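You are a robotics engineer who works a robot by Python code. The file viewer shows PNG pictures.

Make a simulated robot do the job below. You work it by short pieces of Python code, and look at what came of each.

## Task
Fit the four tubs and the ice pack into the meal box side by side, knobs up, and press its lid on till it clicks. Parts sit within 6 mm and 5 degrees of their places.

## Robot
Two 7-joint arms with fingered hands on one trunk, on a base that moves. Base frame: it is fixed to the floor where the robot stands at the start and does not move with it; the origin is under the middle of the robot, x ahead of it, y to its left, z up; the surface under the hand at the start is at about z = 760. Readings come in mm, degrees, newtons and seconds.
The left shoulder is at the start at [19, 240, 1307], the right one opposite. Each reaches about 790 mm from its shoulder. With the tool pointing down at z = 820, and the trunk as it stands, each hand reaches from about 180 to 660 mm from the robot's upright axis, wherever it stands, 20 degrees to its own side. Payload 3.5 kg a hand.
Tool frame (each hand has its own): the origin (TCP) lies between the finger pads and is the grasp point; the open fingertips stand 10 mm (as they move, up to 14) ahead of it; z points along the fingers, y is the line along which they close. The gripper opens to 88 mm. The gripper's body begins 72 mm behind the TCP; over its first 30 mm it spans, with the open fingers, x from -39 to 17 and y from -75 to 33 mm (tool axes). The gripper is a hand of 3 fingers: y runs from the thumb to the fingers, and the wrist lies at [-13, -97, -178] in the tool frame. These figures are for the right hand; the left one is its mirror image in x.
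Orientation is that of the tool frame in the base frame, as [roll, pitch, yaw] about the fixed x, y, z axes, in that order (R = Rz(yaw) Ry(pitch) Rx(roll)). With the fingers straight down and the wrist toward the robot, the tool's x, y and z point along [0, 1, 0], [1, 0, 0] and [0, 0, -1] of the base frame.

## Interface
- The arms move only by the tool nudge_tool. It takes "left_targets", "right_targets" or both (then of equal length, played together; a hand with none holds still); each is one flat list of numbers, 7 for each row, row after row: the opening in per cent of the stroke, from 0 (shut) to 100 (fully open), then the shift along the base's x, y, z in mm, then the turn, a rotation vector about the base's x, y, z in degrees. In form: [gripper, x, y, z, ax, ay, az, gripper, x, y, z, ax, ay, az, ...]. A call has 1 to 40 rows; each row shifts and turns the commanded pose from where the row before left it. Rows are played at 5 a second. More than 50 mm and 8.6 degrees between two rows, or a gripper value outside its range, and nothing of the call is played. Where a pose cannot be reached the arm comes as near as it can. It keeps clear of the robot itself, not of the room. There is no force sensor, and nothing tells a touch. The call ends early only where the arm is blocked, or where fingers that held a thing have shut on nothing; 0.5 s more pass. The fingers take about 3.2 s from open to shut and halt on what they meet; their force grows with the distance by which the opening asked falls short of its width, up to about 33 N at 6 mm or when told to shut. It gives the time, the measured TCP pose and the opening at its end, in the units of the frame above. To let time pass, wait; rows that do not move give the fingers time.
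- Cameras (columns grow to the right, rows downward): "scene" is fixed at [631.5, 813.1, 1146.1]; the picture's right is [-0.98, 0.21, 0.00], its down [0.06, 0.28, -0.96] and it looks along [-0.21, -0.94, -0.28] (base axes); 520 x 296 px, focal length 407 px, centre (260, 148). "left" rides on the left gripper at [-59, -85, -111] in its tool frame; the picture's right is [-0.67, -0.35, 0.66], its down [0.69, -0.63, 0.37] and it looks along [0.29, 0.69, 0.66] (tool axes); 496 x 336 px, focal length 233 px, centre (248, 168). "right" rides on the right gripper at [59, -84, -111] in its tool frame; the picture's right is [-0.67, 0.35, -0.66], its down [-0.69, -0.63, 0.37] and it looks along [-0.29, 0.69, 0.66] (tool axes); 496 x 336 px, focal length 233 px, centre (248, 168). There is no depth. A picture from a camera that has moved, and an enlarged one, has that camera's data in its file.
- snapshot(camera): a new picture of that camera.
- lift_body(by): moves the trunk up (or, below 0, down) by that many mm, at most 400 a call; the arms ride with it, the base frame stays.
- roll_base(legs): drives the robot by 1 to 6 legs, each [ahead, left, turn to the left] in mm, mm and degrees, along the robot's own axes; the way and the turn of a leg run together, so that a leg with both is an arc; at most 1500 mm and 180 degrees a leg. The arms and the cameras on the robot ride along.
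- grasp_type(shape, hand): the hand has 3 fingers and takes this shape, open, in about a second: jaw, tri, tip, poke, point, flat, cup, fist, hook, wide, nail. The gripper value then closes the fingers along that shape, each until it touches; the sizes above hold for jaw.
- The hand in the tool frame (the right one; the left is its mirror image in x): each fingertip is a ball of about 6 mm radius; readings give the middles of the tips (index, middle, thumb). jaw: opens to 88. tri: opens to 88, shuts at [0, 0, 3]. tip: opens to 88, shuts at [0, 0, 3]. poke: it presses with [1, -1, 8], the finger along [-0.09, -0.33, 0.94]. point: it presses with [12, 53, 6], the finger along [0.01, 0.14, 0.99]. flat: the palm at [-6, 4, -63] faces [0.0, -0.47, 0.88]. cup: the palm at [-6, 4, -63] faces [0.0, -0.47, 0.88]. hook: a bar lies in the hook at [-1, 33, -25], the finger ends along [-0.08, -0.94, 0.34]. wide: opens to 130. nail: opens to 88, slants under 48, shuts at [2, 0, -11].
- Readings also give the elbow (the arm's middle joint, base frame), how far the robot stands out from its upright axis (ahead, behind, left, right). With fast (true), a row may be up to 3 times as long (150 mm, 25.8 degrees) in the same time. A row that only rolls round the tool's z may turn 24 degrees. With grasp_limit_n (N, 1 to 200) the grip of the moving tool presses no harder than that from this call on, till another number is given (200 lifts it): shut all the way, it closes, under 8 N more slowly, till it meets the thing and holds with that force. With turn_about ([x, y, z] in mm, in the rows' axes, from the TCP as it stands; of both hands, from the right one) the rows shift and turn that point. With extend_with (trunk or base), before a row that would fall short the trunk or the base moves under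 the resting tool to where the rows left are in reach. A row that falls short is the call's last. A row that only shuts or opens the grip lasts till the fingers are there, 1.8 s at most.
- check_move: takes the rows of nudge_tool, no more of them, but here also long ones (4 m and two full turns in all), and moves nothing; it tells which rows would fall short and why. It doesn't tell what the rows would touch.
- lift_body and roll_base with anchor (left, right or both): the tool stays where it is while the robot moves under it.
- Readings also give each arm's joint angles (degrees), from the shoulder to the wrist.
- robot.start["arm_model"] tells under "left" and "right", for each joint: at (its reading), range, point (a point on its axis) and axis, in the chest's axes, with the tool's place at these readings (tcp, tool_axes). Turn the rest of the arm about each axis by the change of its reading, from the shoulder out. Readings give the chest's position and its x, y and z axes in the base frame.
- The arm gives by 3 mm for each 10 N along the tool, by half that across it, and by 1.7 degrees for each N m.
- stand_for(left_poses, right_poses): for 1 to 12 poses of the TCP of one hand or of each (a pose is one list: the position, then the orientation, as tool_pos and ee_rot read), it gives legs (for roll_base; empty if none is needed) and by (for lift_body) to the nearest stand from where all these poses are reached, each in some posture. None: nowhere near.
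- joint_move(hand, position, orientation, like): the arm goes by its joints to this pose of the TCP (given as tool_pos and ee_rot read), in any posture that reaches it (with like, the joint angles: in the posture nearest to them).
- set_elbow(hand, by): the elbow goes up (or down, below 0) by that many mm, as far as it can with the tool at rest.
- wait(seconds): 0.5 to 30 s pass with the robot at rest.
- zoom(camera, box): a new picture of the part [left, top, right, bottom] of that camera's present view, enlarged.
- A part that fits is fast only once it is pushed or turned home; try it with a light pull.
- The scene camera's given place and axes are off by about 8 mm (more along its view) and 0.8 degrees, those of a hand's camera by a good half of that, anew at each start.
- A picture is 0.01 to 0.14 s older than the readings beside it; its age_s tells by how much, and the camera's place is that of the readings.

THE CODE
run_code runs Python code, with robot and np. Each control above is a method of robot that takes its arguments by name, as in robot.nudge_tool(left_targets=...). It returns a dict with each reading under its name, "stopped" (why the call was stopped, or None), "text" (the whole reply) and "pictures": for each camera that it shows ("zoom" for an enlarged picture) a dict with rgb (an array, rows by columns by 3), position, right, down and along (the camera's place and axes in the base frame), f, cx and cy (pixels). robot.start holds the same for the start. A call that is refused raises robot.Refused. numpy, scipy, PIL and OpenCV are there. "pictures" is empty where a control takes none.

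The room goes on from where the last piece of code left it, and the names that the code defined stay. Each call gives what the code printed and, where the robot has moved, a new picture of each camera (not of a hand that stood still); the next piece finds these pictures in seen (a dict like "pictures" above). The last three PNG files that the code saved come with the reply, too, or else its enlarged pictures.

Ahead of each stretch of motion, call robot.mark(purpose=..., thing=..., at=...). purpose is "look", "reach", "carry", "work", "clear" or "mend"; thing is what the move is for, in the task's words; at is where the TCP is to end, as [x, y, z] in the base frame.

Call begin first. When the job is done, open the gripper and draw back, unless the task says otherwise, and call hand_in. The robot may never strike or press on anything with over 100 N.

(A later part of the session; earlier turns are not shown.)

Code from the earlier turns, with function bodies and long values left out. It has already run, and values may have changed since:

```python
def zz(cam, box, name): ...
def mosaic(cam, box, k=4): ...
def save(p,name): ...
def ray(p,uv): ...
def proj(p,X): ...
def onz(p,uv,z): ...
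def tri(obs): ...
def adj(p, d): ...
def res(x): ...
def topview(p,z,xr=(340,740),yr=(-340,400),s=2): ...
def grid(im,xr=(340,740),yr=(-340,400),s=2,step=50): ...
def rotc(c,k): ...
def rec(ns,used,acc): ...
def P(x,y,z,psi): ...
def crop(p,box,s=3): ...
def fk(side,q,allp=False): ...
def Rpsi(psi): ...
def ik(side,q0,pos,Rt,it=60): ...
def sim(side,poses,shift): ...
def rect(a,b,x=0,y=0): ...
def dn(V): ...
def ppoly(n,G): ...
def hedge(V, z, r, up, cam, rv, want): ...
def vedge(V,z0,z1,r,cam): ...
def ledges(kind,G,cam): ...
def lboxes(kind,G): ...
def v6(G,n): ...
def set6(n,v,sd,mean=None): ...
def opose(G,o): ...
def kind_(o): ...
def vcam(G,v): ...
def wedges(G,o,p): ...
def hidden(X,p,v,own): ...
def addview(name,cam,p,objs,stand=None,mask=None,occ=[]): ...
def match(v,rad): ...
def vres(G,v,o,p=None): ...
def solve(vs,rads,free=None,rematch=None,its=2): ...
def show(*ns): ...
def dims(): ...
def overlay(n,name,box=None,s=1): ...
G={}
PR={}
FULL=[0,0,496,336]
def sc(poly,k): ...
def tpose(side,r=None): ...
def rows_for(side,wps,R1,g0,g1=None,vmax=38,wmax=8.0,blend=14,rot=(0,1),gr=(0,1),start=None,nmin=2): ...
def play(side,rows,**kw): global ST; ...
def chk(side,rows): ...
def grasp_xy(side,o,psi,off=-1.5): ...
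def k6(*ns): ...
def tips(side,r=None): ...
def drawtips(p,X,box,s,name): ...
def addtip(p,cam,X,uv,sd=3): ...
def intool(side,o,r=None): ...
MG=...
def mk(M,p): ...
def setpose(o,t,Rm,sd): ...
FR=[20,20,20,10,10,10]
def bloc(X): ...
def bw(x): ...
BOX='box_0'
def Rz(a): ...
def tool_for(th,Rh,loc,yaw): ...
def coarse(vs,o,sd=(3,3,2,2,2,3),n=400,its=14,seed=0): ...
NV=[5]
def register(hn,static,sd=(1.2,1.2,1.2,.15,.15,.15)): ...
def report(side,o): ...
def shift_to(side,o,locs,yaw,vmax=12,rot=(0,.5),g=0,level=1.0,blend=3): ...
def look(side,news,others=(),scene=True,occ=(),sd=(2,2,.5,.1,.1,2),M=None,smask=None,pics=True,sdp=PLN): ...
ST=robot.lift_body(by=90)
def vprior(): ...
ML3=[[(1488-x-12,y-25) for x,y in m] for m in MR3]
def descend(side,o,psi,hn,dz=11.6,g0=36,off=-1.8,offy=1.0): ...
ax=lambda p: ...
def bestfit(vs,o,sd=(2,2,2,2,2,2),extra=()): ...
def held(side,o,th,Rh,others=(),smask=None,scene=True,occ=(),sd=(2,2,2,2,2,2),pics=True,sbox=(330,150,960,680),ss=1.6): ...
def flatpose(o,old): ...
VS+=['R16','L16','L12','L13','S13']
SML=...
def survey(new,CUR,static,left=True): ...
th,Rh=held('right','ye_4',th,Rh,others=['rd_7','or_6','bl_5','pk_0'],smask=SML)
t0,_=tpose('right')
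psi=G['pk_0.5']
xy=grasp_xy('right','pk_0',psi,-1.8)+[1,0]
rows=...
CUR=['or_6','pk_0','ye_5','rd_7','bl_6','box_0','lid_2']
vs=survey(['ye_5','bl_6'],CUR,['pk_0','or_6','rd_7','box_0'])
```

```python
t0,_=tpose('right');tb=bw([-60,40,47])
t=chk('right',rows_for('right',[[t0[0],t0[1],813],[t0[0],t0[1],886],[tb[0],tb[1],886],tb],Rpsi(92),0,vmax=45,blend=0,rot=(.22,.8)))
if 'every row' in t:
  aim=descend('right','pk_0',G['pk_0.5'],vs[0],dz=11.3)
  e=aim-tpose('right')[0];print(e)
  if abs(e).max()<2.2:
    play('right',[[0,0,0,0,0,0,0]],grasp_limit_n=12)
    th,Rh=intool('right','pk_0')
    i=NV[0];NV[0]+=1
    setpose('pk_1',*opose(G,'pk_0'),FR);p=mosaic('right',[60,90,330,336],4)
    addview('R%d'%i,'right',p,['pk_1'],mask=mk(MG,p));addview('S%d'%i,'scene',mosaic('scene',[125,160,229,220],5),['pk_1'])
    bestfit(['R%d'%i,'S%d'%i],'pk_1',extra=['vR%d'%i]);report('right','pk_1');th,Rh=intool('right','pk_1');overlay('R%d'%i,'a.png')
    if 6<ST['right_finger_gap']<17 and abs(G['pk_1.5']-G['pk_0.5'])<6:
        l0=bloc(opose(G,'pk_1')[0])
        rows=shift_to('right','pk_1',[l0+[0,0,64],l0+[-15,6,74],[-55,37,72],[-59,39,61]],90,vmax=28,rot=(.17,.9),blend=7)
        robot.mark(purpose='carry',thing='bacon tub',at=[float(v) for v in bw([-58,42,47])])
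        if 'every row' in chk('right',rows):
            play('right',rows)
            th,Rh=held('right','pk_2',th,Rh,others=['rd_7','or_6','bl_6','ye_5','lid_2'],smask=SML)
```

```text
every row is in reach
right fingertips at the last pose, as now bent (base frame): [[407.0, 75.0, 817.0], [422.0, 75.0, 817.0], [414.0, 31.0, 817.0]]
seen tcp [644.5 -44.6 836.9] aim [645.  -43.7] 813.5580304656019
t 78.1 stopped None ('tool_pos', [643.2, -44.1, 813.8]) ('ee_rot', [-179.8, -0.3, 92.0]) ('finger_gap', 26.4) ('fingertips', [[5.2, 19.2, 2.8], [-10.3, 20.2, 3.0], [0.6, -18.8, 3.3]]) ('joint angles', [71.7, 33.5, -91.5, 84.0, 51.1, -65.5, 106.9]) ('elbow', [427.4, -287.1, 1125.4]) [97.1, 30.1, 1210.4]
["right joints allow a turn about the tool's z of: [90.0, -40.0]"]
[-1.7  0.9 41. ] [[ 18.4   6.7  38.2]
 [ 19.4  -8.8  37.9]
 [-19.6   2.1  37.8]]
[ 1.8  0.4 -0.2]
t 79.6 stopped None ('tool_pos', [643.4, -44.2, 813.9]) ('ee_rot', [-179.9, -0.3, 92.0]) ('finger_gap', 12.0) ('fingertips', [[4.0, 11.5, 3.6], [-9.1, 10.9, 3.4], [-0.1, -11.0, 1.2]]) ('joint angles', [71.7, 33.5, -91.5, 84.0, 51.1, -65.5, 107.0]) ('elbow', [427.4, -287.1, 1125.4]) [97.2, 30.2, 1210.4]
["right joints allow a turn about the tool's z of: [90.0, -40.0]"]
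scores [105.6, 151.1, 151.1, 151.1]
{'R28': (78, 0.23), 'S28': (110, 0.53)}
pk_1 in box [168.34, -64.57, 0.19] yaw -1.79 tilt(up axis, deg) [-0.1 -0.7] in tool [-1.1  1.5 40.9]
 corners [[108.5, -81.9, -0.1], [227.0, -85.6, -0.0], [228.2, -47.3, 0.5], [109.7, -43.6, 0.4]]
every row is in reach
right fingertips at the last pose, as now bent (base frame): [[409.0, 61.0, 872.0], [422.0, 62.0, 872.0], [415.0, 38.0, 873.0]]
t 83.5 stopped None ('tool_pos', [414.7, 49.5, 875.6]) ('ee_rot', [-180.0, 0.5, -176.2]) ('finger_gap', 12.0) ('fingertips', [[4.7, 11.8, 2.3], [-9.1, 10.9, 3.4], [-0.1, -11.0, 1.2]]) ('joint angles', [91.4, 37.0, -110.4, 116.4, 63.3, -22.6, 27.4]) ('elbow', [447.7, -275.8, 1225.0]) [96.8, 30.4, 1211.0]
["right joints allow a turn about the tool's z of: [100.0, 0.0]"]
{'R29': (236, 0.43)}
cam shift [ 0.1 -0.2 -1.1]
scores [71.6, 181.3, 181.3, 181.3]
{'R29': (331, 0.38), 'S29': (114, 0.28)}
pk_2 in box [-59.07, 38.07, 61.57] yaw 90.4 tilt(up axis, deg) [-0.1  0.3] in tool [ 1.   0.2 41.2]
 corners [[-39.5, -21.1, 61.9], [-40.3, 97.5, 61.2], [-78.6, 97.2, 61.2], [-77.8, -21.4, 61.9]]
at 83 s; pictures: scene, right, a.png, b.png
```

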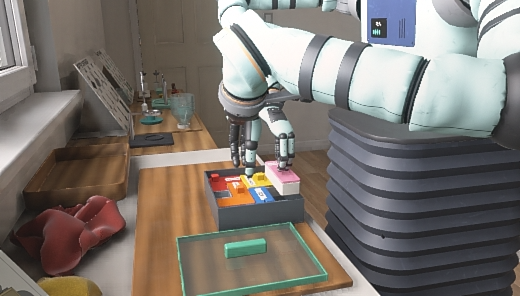

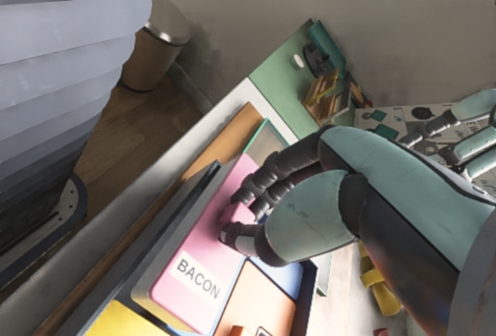

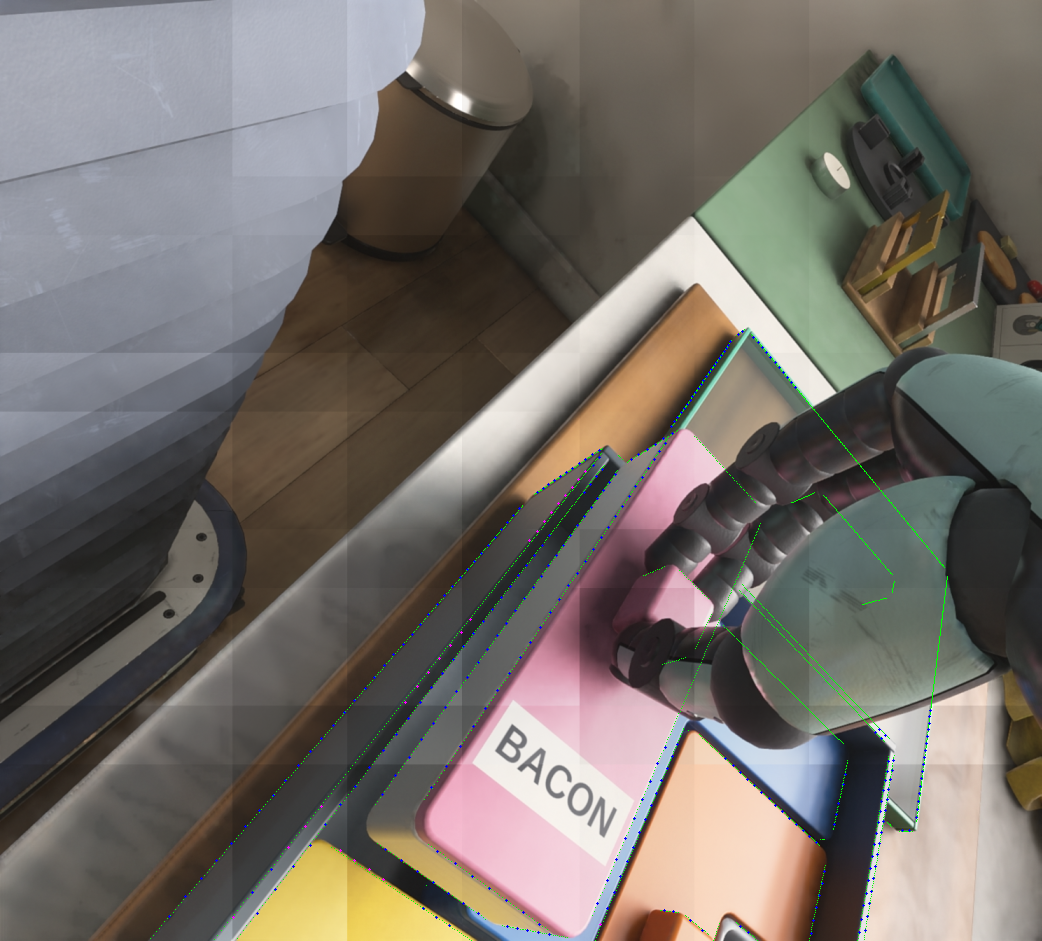

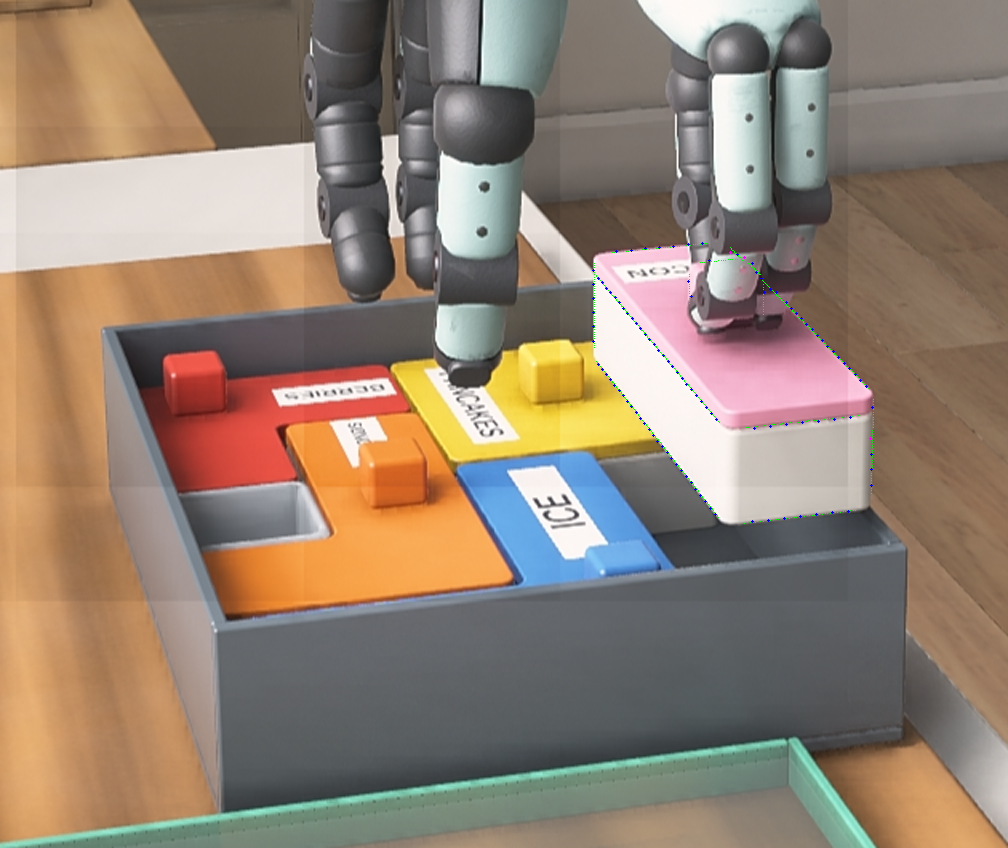

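```python
rows=shift_to('right','pk_2',[[-59.1,38.2,50],[-59.9,39.6,40]],90.2,vmax=8,rot=(0,.3),blend=2)
if 'every row' in chk('right',np.vstack([rows,[[0,0,0,-11,0,0,0]]*3])):
    play('right',rows)
    th,Rh=held('right','pk_3',th,Rh,others=['rd_7','or_6','bl_6','ye_5','lid_2'],smask=SML)
```

```text
every row is in reach
right fingertips at the last pose, as now bent (base frame): [[408.0, 62.0, 817.0], [422.0, 63.0, 818.0], [414.0, 40.0, 818.0]]
t 85.0 stopped None ('tool_pos', [413.1, 50.0, 853.9]) ('ee_rot', [-180.0, 0.5, -176.3]) ('finger_gap', 12.0) ('fingertips', [[4.7, 11.8, 2.3], [-9.1, 10.9, 3.4], [-0.1, -11.0, 1.2]]) ('joint angles', [87.6, 35.4, -110.2, 113.7, 60.7, -22.9, 27.2]) ('elbow', [449.3, -274.9, 1199.1]) [96.6, 30.2, 1211.0]
["right joints allow a turn about the tool's z of: [120.0, -10.0]"]
{'R30': (224, 0.58)}
cam shift [-1.3 -0.5  0.2]
scores [118.7, 143.1, 143.0, 143.1]
{'R30': (279, 0.48), 'S30': (100, 0.23)}
pk_3 in box [-59.83, 39.74, 40.23] yaw 90.42 tilt(up axis, deg) [-0.2  0.2] in tool [ 0.2  1.3 40.9]
 corners [[-40.2, -19.4, 40.5], [-41.1, 99.2, 40.1], [-79.4, 98.9, 40.0], [-78.5, -19.7, 40.3]]
at 85 s; pictures: scene, right, a.png, b.png
```

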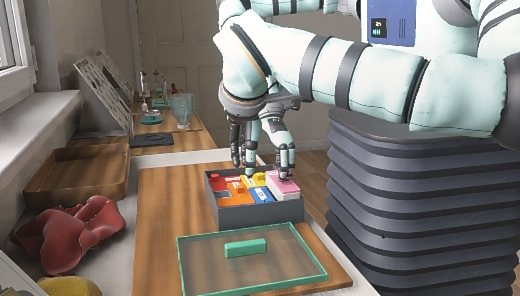

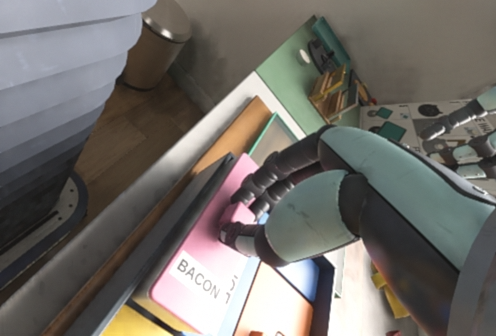

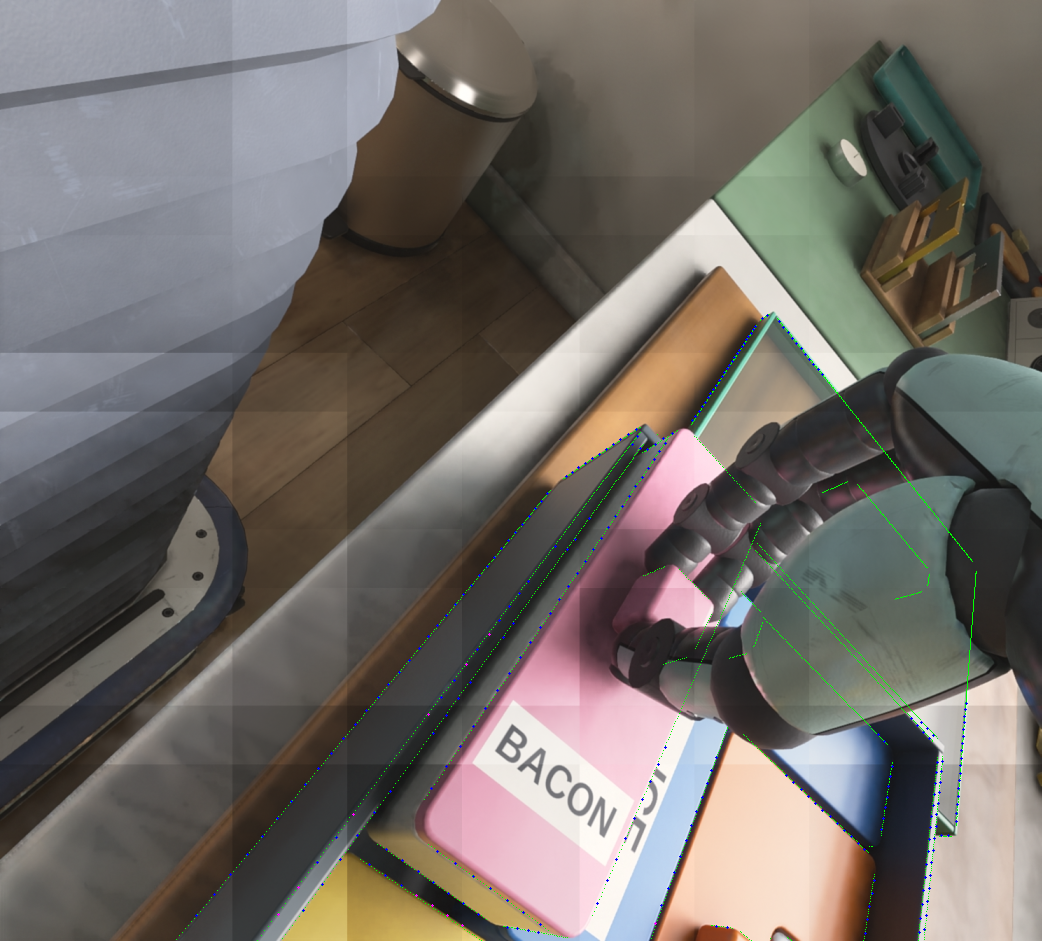

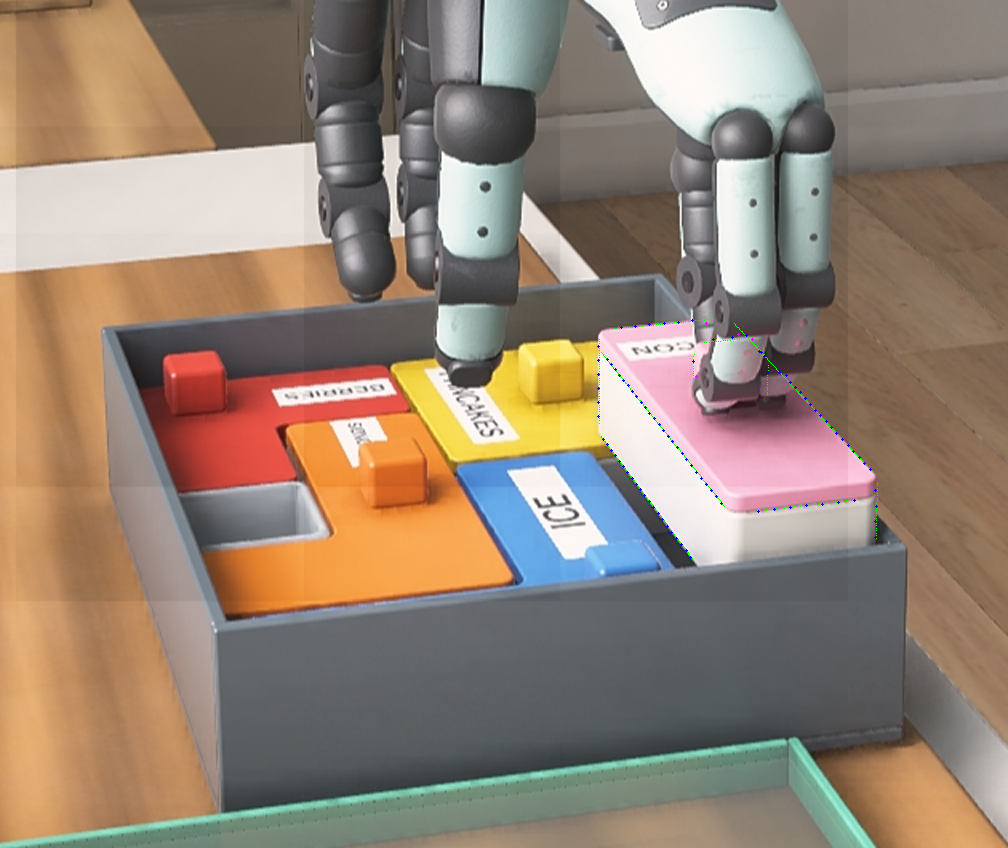

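```python
t0,_=tpose('right')
play('right',rows_for('right',[t0+[0,0,-33.3]],None,0,vmax=8))
th,Rh=held('right','pk_4',th,Rh,others=['rd_7','or_6','bl_6','ye_5','lid_2'],smask=SML)
```

```text
t 86.7 stopped None ('tool_pos', [413.2, 50.3, 820.2]) ('ee_rot', [-180.0, 0.5, -176.2]) ('finger_gap', 12.0) ('fingertips', [[4.7, 11.8, 2.3], [-9.1, 10.9, 3.4], [-0.1, -11.0, 1.2]]) ('joint angles', [83.0, 33.3, -110.9, 109.1, 57.9, -21.5, 25.3]) ('elbow', [446.0, -271.4, 1174.2]) [96.7, 30.3, 1211.0]
["right joints allow a turn about the tool's z of: [130.0, -10.0]"]
{'R31': (246, 0.62)}
cam shift [-0.4 -0.2 -0.5]
scores [25.9, 30.2, 37.6, 38.8]
{'R31': (263, 0.58), 'S31': (26, 0.12)}
pk_4 in box [-58.51, 39.64, 7.05] yaw 90.28 tilt(up axis, deg) [-0.   0.3] in tool [-1.   0.9 40.4]
 corners [[-39.1, -19.6, 7.4], [-39.6, 99.0, 6.8], [-77.9, 98.9, 6.7], [-77.4, -19.8, 7.3]]
at 87 s; pictures: scene, right, a.png, b.png
```

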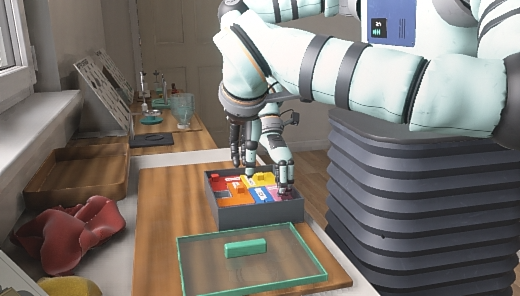

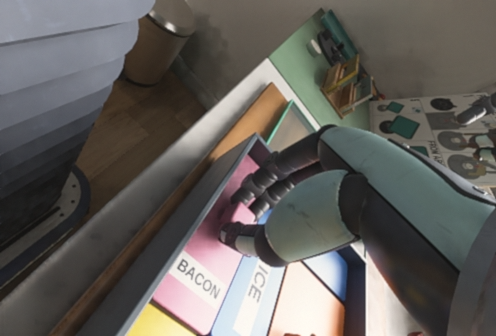

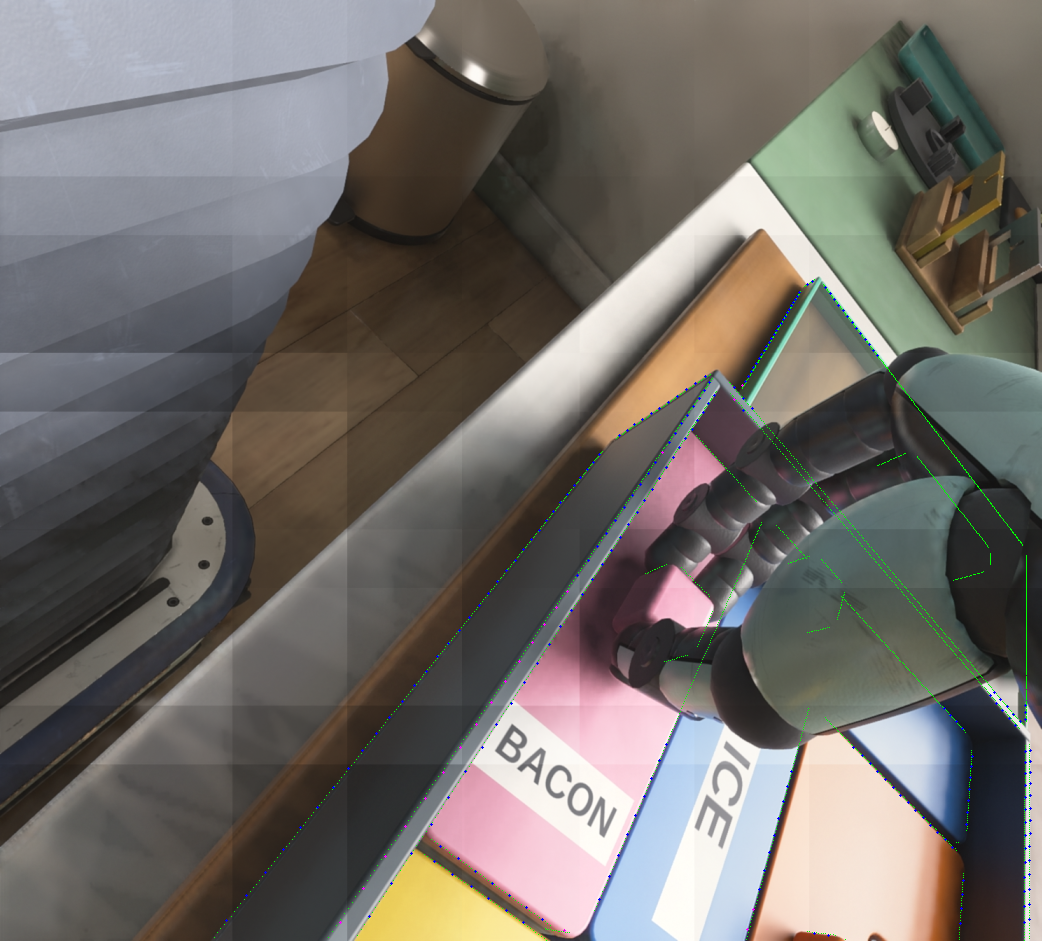

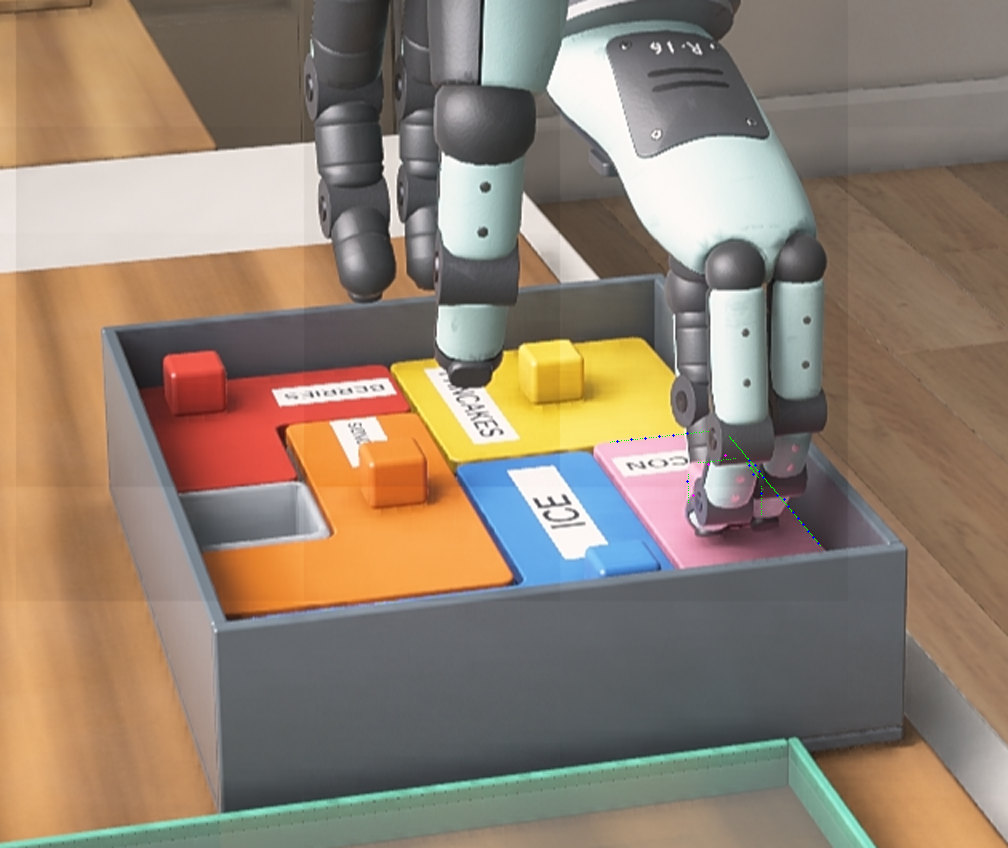

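```python
play('right',[[0,-.5,0,-.6,0,0,0],[27,0,0,0,0,0,0]]);print(bloc(tips('right')))
t0,_=tpose('right')
rows=rows_for('right',[t0+[1,0,45],[470,-205,900]],Rpsi(55),27,36,vmax=32,rot=(.15,.95),gr=(.3,.7),blend=10)
robot.mark(purpose='clear',thing='bacon tub',at=[470,-205,900])
if 'every row' in chk('right',rows): play('right',rows)
flatpose('pk_5','pk_4');flatpose('ye_6','ye_5');flatpose('bl_7','bl_6');flatpose('or_7','or_6');flatpose('rd_8','rd_7')
PARTS=['or_7','pk_5','ye_6','rd_8','bl_7']
for o in PARTS: PR[o+'.2']=(6,3)
CUR=PARTS+['box_0','lid_2']
vs=survey(PARTS,CUR,['or_7','rd_8','box_0','lid_2'])
```

```text
t 88.0 stopped None ('tool_pos', [413.9, 51.7, 820.0]) ('ee_rot', [-180.0, 0.6, -176.3]) ('finger_gap', 22.3) ('fingertips', [[4.6, 16.9, 2.9], [-10.1, 17.8, 3.7], [0.2, -18.0, 2.7]]) ('joint angles', [82.8, 33.2, -110.8, 109.0, 57.8, -21.5, 25.3]) ('elbow', [441.9, -274.5, 1175.1]) [96.6, 30.3, 1211.0]
["right joints allow a turn about the tool's z of: [130.0, -10.0]"]
[[-64.2  56.9  44.3]
 [-49.5  58.2  43.6]
 [-58.8  22.1  44.5]]
every row is in reach
right fingertips at the last pose, as now bent (base frame): [[475.0, -189.0, 897.0], [488.0, -197.0, 897.0], [459.0, -220.0, 897.0]]
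t 91.5 stopped None ('tool_pos', [468.8, -207.2, 900.2]) ('ee_rot', [179.8, 0.3, 144.7]) ('finger_gap', 30.4) ('fingertips', [[5.8, 21.6, 3.2], [-10.0, 22.6, 3.5], [0.5, -21.7, 3.2]]) ('joint angles', [81.9, 85.2, -112.2, 127.0, 59.0, -17.4, 27.8]) ('elbow', [290.5, -469.6, 1263.5]) [96.1, 28.5, 1210.8]
["right joints allow a turn about the tool's z of: [90.0, 0.0]"]
{'R32': (459, 0.51)}
cam shift [-1.2 -1.4 -0.3]
{'L32': (632, 0.31)}
cam shift [-1.4  0.2 -0.1]
{'R32': (566, 0.3), 'L32': (793, 0.34), 'S32': (729, 0.34)}
or_7 in box [20.86, 0.05, 6.17] yaw 89.96 tilt(up axis, deg) [0. 0.] in tool [107.1 195.7 121.4]
 corners [[40.0, -59.3, 6.2], [40.0, 21.0, 6.2], [80.2, 21.0, 6.2], [80.2, 59.3, 6.2], [1.7, 59.4, 6.2], [1.7, -59.3, 6.2]]
pk_5 in box [-58.33, 39.71, 6.36] yaw 90.76 tilt(up axis, deg) [0. 0.] in tool [194.2 179.3 120.7]
 corners [[-38.4, -19.3, 6.4], [-40.0, 99.3, 6.4], [-78.3, 98.8, 6.4], [-76.7, -19.8, 6.4]]
ye_6 in box [-38.33, -60.44, 6.19] yaw 1.2 tilt(up axis, deg) [0. 0.] in tool [117.6 111.8 121. ]
 corners [[-76.7, -100.5, 6.2], [1.7, -98.8, 6.2], [0.1, -20.4, 6.2], [-78.4, -22.0, 6.2]]
rd_8 in box [61.64, -80.03, 6.09] yaw 89.79 tilt(up axis, deg) [0. 0.] in tool [ 26.2 156.7 121.7]
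 corners [[80.7, -99.2, 6.1], [81.0, -20.8, 6.1], [42.7, -20.6, 6.1], [42.6, -60.8, 6.1], [2.4, -60.7, 6.1], [2.3, -99.0, 6.1]]
bl_7 in box [-19.62, 81.11, 6.37] yaw 0.63 tilt(up axis, deg) [0. 0.] in tool [188.5 235.7 120.9]
 corners [[-37.7, -18.6, 6.4], [0.6, -18.1, 6.4], [-0.3, 62.2, 6.4], [80.1, 63.1, 6.4], [79.6, 101.3, 6.4], [-39.0, 100.1, 6.4]]
at 92 s; pictures: scene, right, a.png, b.png, c.png
```

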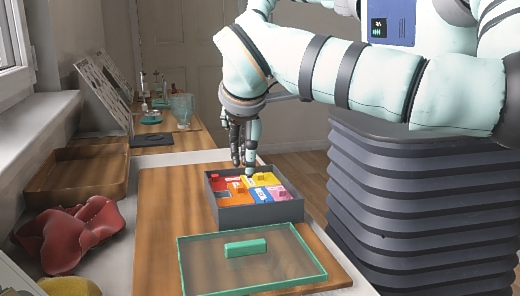

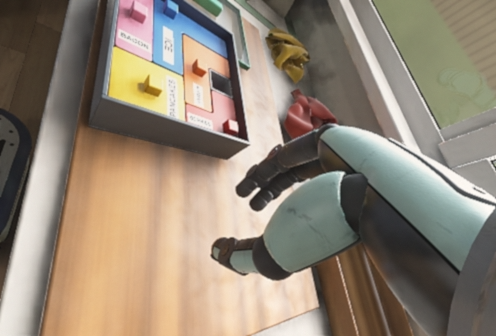

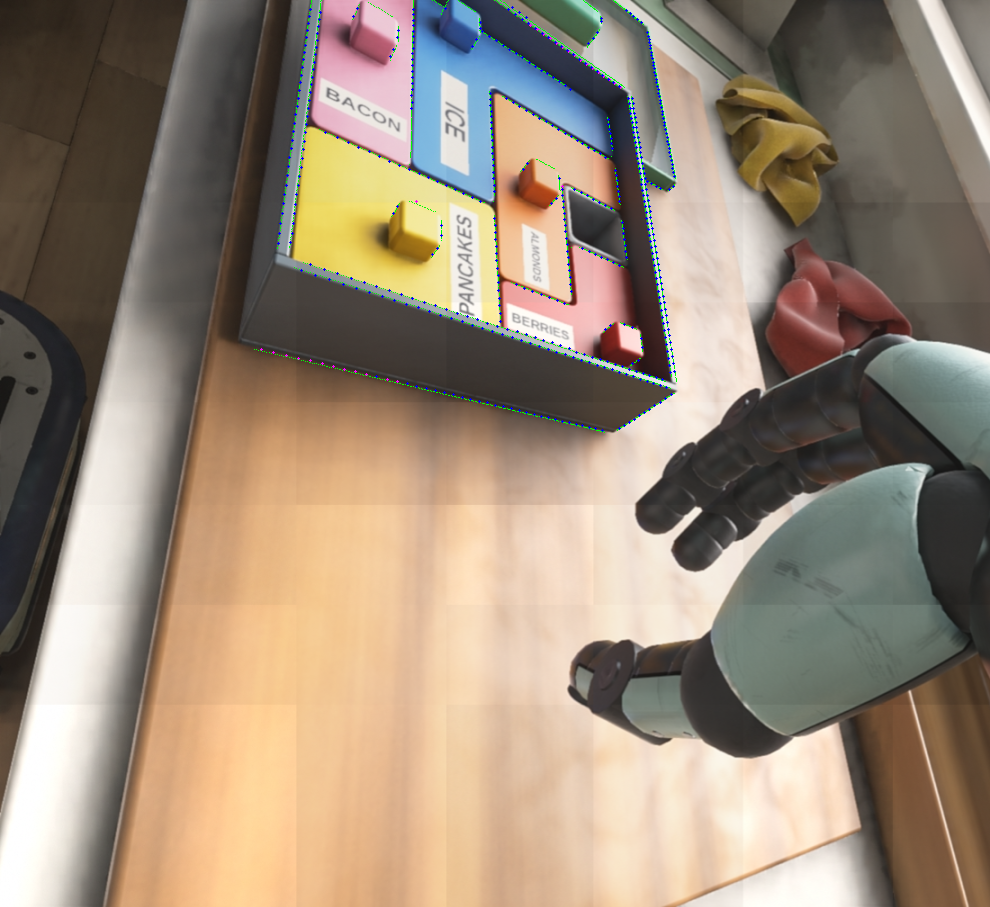

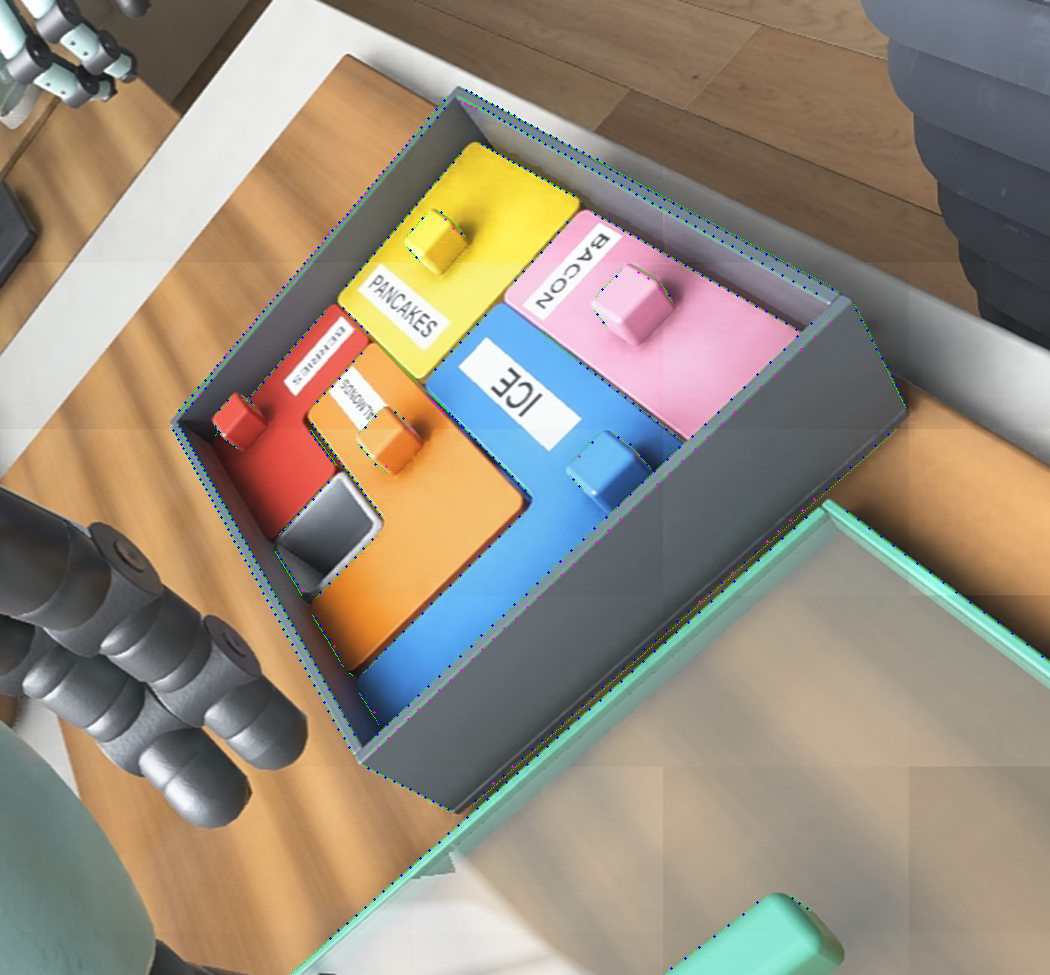

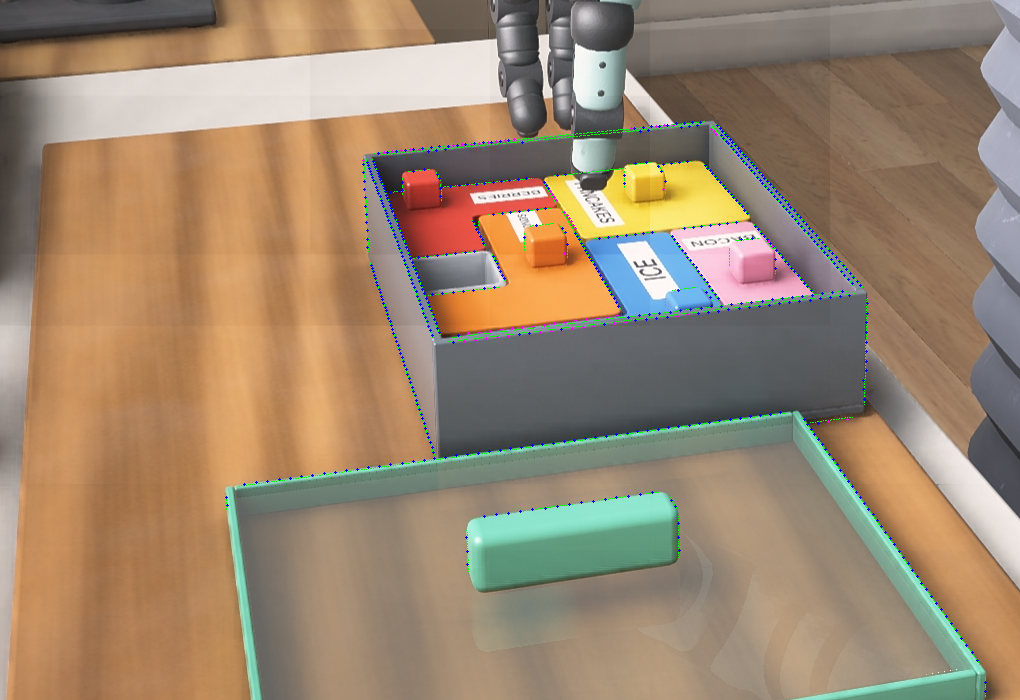

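```python
VS+=['R19','R20','R21','R25','R32','L32'];vprior();solve(VS,[3],rematch=[]);dims();show('lid_2','box_0')
psi=G['lid_2.5']-180;xy=grasp_xy('left','lid_2',psi,-.5)+Rpsi(psi)[:2,1]*1.0;zg=G['zb']+G['lh']+12
rows=rows_for('left',[[*xy,zg+40],[*xy,zg]],Rpsi(psi),42,34,vmax=26,blend=8)
robot.mark(purpose='reach',thing='lid',at=[float(xy[0]),float(xy[1]),float(zg)])
if 'every row' in chk('left',rows):
    play('left',rows);print(xy,zg,intool('left','lid_2')[0],(tips('left')-opose(G,'lid_2')[0])@opose(G,'lid_2')[1])
    i=NV[0];NV[0]+=1;hn='L%d'%i
    addview(hn,'left',mosaic('left',FULL,3),CUR,mask=ML3);register(hn,CUR);overlay(hn,'a.png')
```

```text
{'S0': (1036, 0.37), 'R0': (810, 0.29), 'L0': (771, 0.25), 'R1': (603, 0.32), 'L1': (551, 0.48), 'R2': (504, 0.27), 'L2': (292, 0.35), 'S2': (669, 0.3), 'R3': (94, 0.28), 'R5': (359, 0.41), 'R6': (383, 0.43), 'R7': (320, 0.4), 'R8': (316, 0.36), 'R9': (312, 0.4), 'R10': (581, 0.36), 'L10': (476, 0.24), 'S10': (974, 0.35), 'S5': (105, 0.25), 'S6': (98, 0.28), 'L11': (509, 0.33), 'R16': (445, 0.25), 'L16': (828, 0.34), 'L12': (413, 0.35), 'L13': (402, 0.3), 'S13': (122, 0.22), 'R19': (439, 0.59), 'R20': (378, 0.35), 'R21': (372, 0.42), 'R25': (571, 0.27), 'R32': (566, 0.32), 'L32': (793, 0.32)}
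{'zb': 773.0, 'c': 40.12, 'g': 1.85, 'kw': 15.98, 'h': 29.39, 'rt': 1.17, 'rb': -0.04, 'lt': 4.75, 'rv': 3.45, 'kh': 13.91, 'kr': 2.25, 'bx': 169.11, 'by': 209.2, 'bt': 3.51, 'bh': 53.28, 'cw': 38.57, 'cx': 60.48, 'ch': 35.21, 'lx': 177.52, 'ly': 217.28, 'lh': 10.68, 'hx': 15.78, 'hy': 69.52, 'hh': 33.09, 'hr': 3.76}
lid_2 [522.01, 217.59, -0.0, -0.0, 0.0, 92.07] +- [0.3, 0.31, 0.0, 0.0, 0.0, 0.07]
box_0 [474.47, 13.71, 0.0, 0.0, 0.0, 1.97] +- [0.22, 0.24, 0.0, 0.0, 0.0, 0.05]
every row is in reach
left fingertips at the last pose, as now bent (base frame): [[517.0, 192.0, 793.0], [531.0, 192.0, 793.0], [520.0, 242.0, 794.0]]
t 93.6 stopped None ('tool_pos', [523.3, 216.4, 796.1]) ('ee_rot', [179.8, 0.1, 2.1]) ('finger_gap', 30.7) ('fingertips', [[-5.1, 21.4, 3.6], [9.1, 20.0, 3.3], [0.4, -20.8, 2.4]]) ('joint angles', [27.6, 42.8, -33.9, 90.8, 103.3, -80.2, -39.6]) ('elbow', [275.8, 448.7, 1005.8]) [95.4, 29.4, 1209.8]
["left joints allow a turn about the tool's z of: [200.0, -140.0]"]
[521.5 216.6] 795.6716080301819 [-1.2 -1.3 23.1] [[-22.7   3.8  19.6]
 [-21.2 -10.4  19.9]
 [ 19.6  -1.6  20.6]]
{'L33': (381, 0.33)}
cam shift [-0.5 -0.5 -0.9]
at 94 s; pictures: scene, left, a.png
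```

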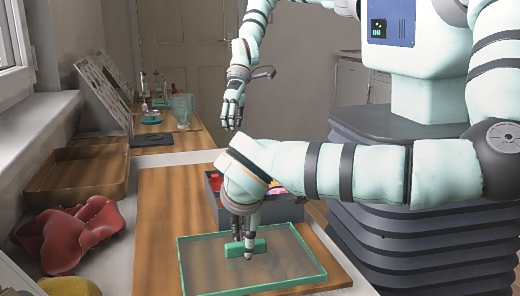

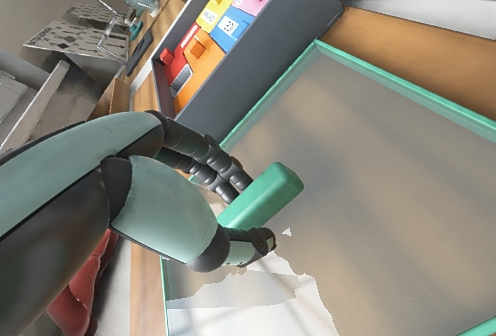

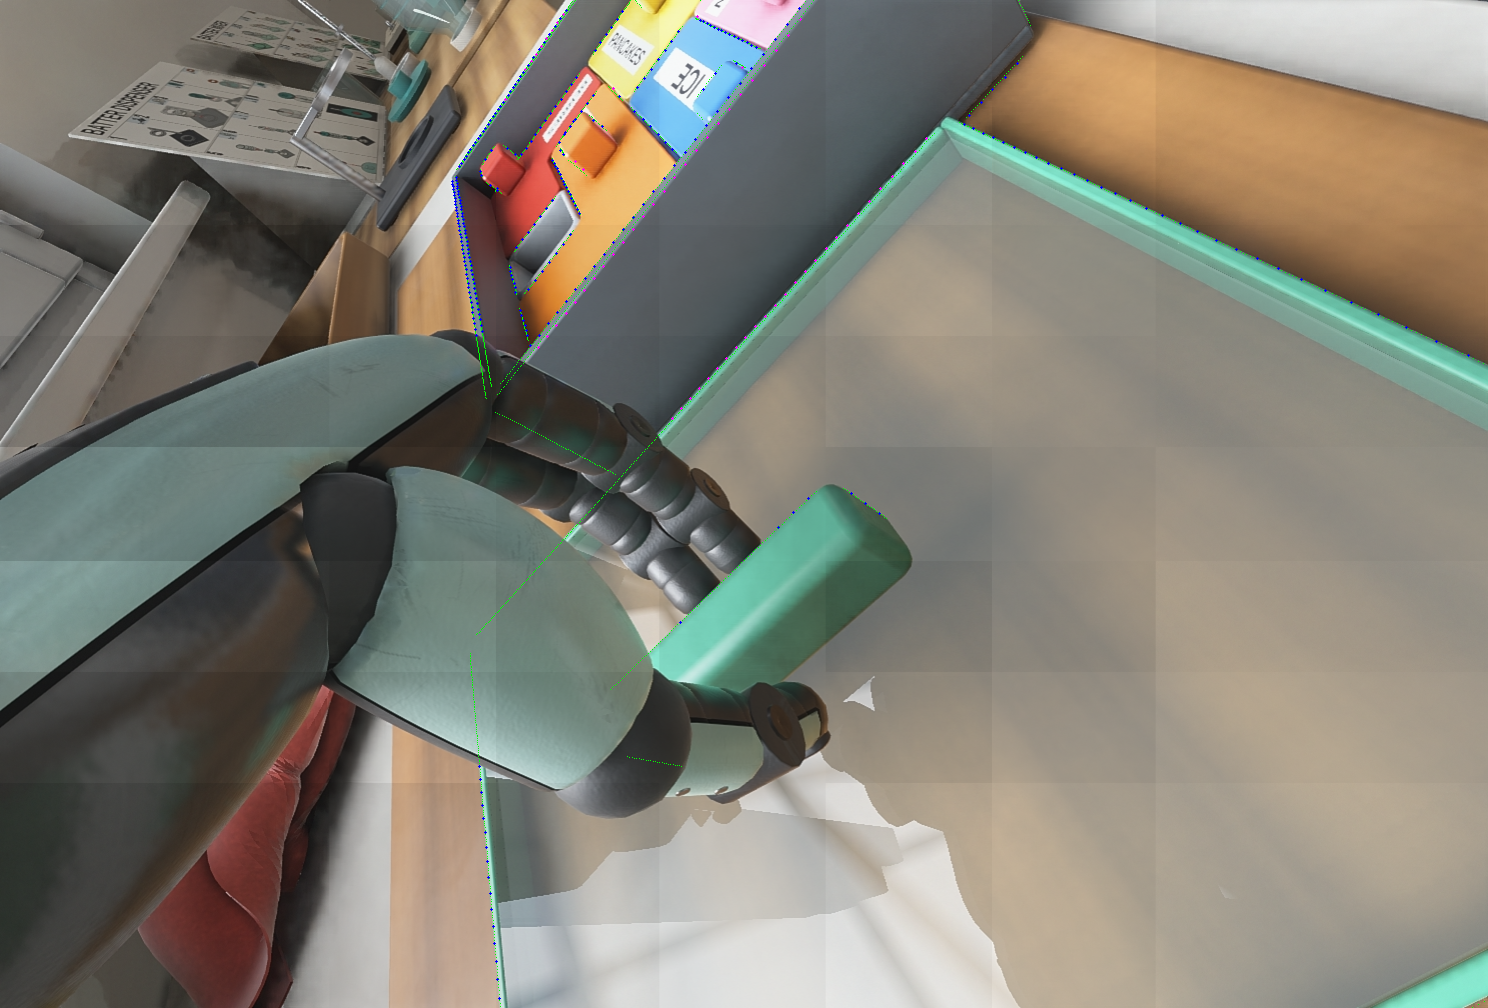

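```python
play('left',[[28,-1.5,.5,0,0,0,0],[0,0,0,0,0,0,0]],grasp_limit_n=20)
_lb=lboxes
def lboxes(kind,G):
    if kind!='lid': return _lb(kind,G)
    a,b,h=G['lx']/2,G['ly']/2,G['lh'];t=3
    return [([-a,-b,0],[-a+t,b,h]),([a-t,-b,0],[a,b,h]),([-a,-b,0],[a,-b+t,h]),([-a,b-t,0],[a,b,h]),([-G['hx']/2,-G['hy']/2,h],[G['hx']/2,G['hy']/2,G['hh']])]
MGL=[[(1488-x-12,y-25) for x,y in MG[0]]]
def lidmeas(o,th,Rh,sd=(2,2,2,1.5,1.5,1.5),init=None):
    i=NV[0];NV[0]+=1;vs=['L%d'%i,'R%d'%i,'S%d'%i]
    t,Rm=tpose('left');setpose(o,*(init or (t+Rm@th,Rm@Rh)),FR)
    addview(vs[0],'left',mosaic('left',FULL,3),[o,BOX]+PARTS,mask=MGL);addview(vs[1],'right',mosaic('right',[60,0,310,200],4),[o,BOX]+PARTS)
    addview(vs[2],'scene',mosaic('scene',[125,100,365,296],5),[o,BOX])
    for n in vs[:2]: register(n,[BOX]+PARTS,(.8,.8,.8,.15,.15,.15))
    bestfit(vs,o,sd,['v'+vs[0],'v'+vs[1]]);report('left',o)
    overlay(vs[0],'a.png');overlay(vs[1],'b.png');overlay(vs[2],'c.png',box=(330,200,1030,720),s=1.8)
    return intool('left',o)
th,Rh=intool('left','lid_2')
th,Rh=lidmeas('lid_3',th,Rh)
l0=bloc(opose(G,'lid_3')[0])
rows=shift_to('left','lid_3',[l0+[0,2,68],l0+[-4,-20,78],[4,14,76],[0,0,63]],0,vmax=28,rot=(.23,.88),blend=7) if False else None
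Ro=opose(G,'lid_3')[1];print(G['lid_3.5'])
rows=shift_to('left','lid_3',[l0+[0,2,68],l0+[-4,-20,78],[4,14,76],[0,0,63]],180,vmax=28,rot=(.23,.88),blend=7)
print(rows);t=chk('left',rows)
```

```text
t 95.3 stopped None ('tool_pos', [519.9, 218.0, 795.8]) ('ee_rot', [179.9, 0.1, 2.1]) ('finger_gap', 10.8) ('fingertips', [[-4.4, 10.4, 3.2], [10.3, 10.4, 3.6], [-0.5, -11.8, 1.9]]) ('joint angles', [27.2, 43.0, -33.8, 91.2, 103.2, -80.1, -39.6]) ('elbow', [277.5, 452.2, 1009.0]) [95.5, 29.6, 1209.8]
["left joints allow a turn about the tool's z of: [200.0, -140.0]"]
{'L34': (318, 0.32)}
cam shift [-0.7 -0.8  0.5]
{'R34': (514, 0.37)}
cam shift [-0.5 -0.9  0.1]
scores [207.1, 207.6, 208.8, 208.1]
{'L34': (396, 0.3), 'R34': (572, 0.4), 'S34': (417, 0.46)}
lid_3 in box [54.55, 202.1, -0.24] yaw 90.49 tilt(up axis, deg) [0.2 0.3] in tool [ 2.2  0.5 23. ]
 corners [[163.9, 114.3, -0.2], [162.4, 291.8, -1.1], [-54.8, 289.9, -0.2], [-53.3, 112.4, 0.6]]
92.45651731279182
[[  0.    0.2  -0.1   8.7   0.    0.    0. ]
 [  0.    0.5  -0.2  21.1   0.    0.    0. ]
 [  0.    0.7  -0.4  27.3   0.    0.    0. ]
 [  0.   -1.   -8.7  14.7   0.    0.    5.5]
 [  0.   -2.4 -14.6   5.4   0.    0.    7.8]
 [  0.   -3.6 -15.6   0.8   0.    0.    7.8]
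 [  0.   -3.8 -15.8  -0.2   0.    0.    7.8]
 [  0.   -3.8 -15.8  -0.2   0.    0.    7.8]
 [  0.   -3.8 -15.8  -0.2   0.    0.    7.8]
 [  0.   -3.8 -15.8  -0.2   0.    0.    7.8]
 [  0.   -3.8 -15.8  -0.2   0.    0.    7.8]
 [  0.   -3.8 -15.8  -0.2   0.    0.    7.8]
 [  0.   -3.8 -15.8  -0.2   0.    0.    7.8]
 [  0.   -3.8 -15.8  -0.2   0.    0.    7.8]
 [  0.   -4.4 -18.2  -0.4   0.    0.    6.1]
 [  0.   -4.2 -17.2  -8.    0.    0.    0. ]
 [  0.   -1.4  -5.4  -4.9   0.    0.    0. ]]
every row is in reach
left fingertips at the last pose, as now bent (base frame): [[484.0, 7.0, 856.0], [485.0, 21.0, 856.0], [462.0, 10.0, 857.0]]
at 95 s; pictures: scene, left, a.png, b.png, c.png
```

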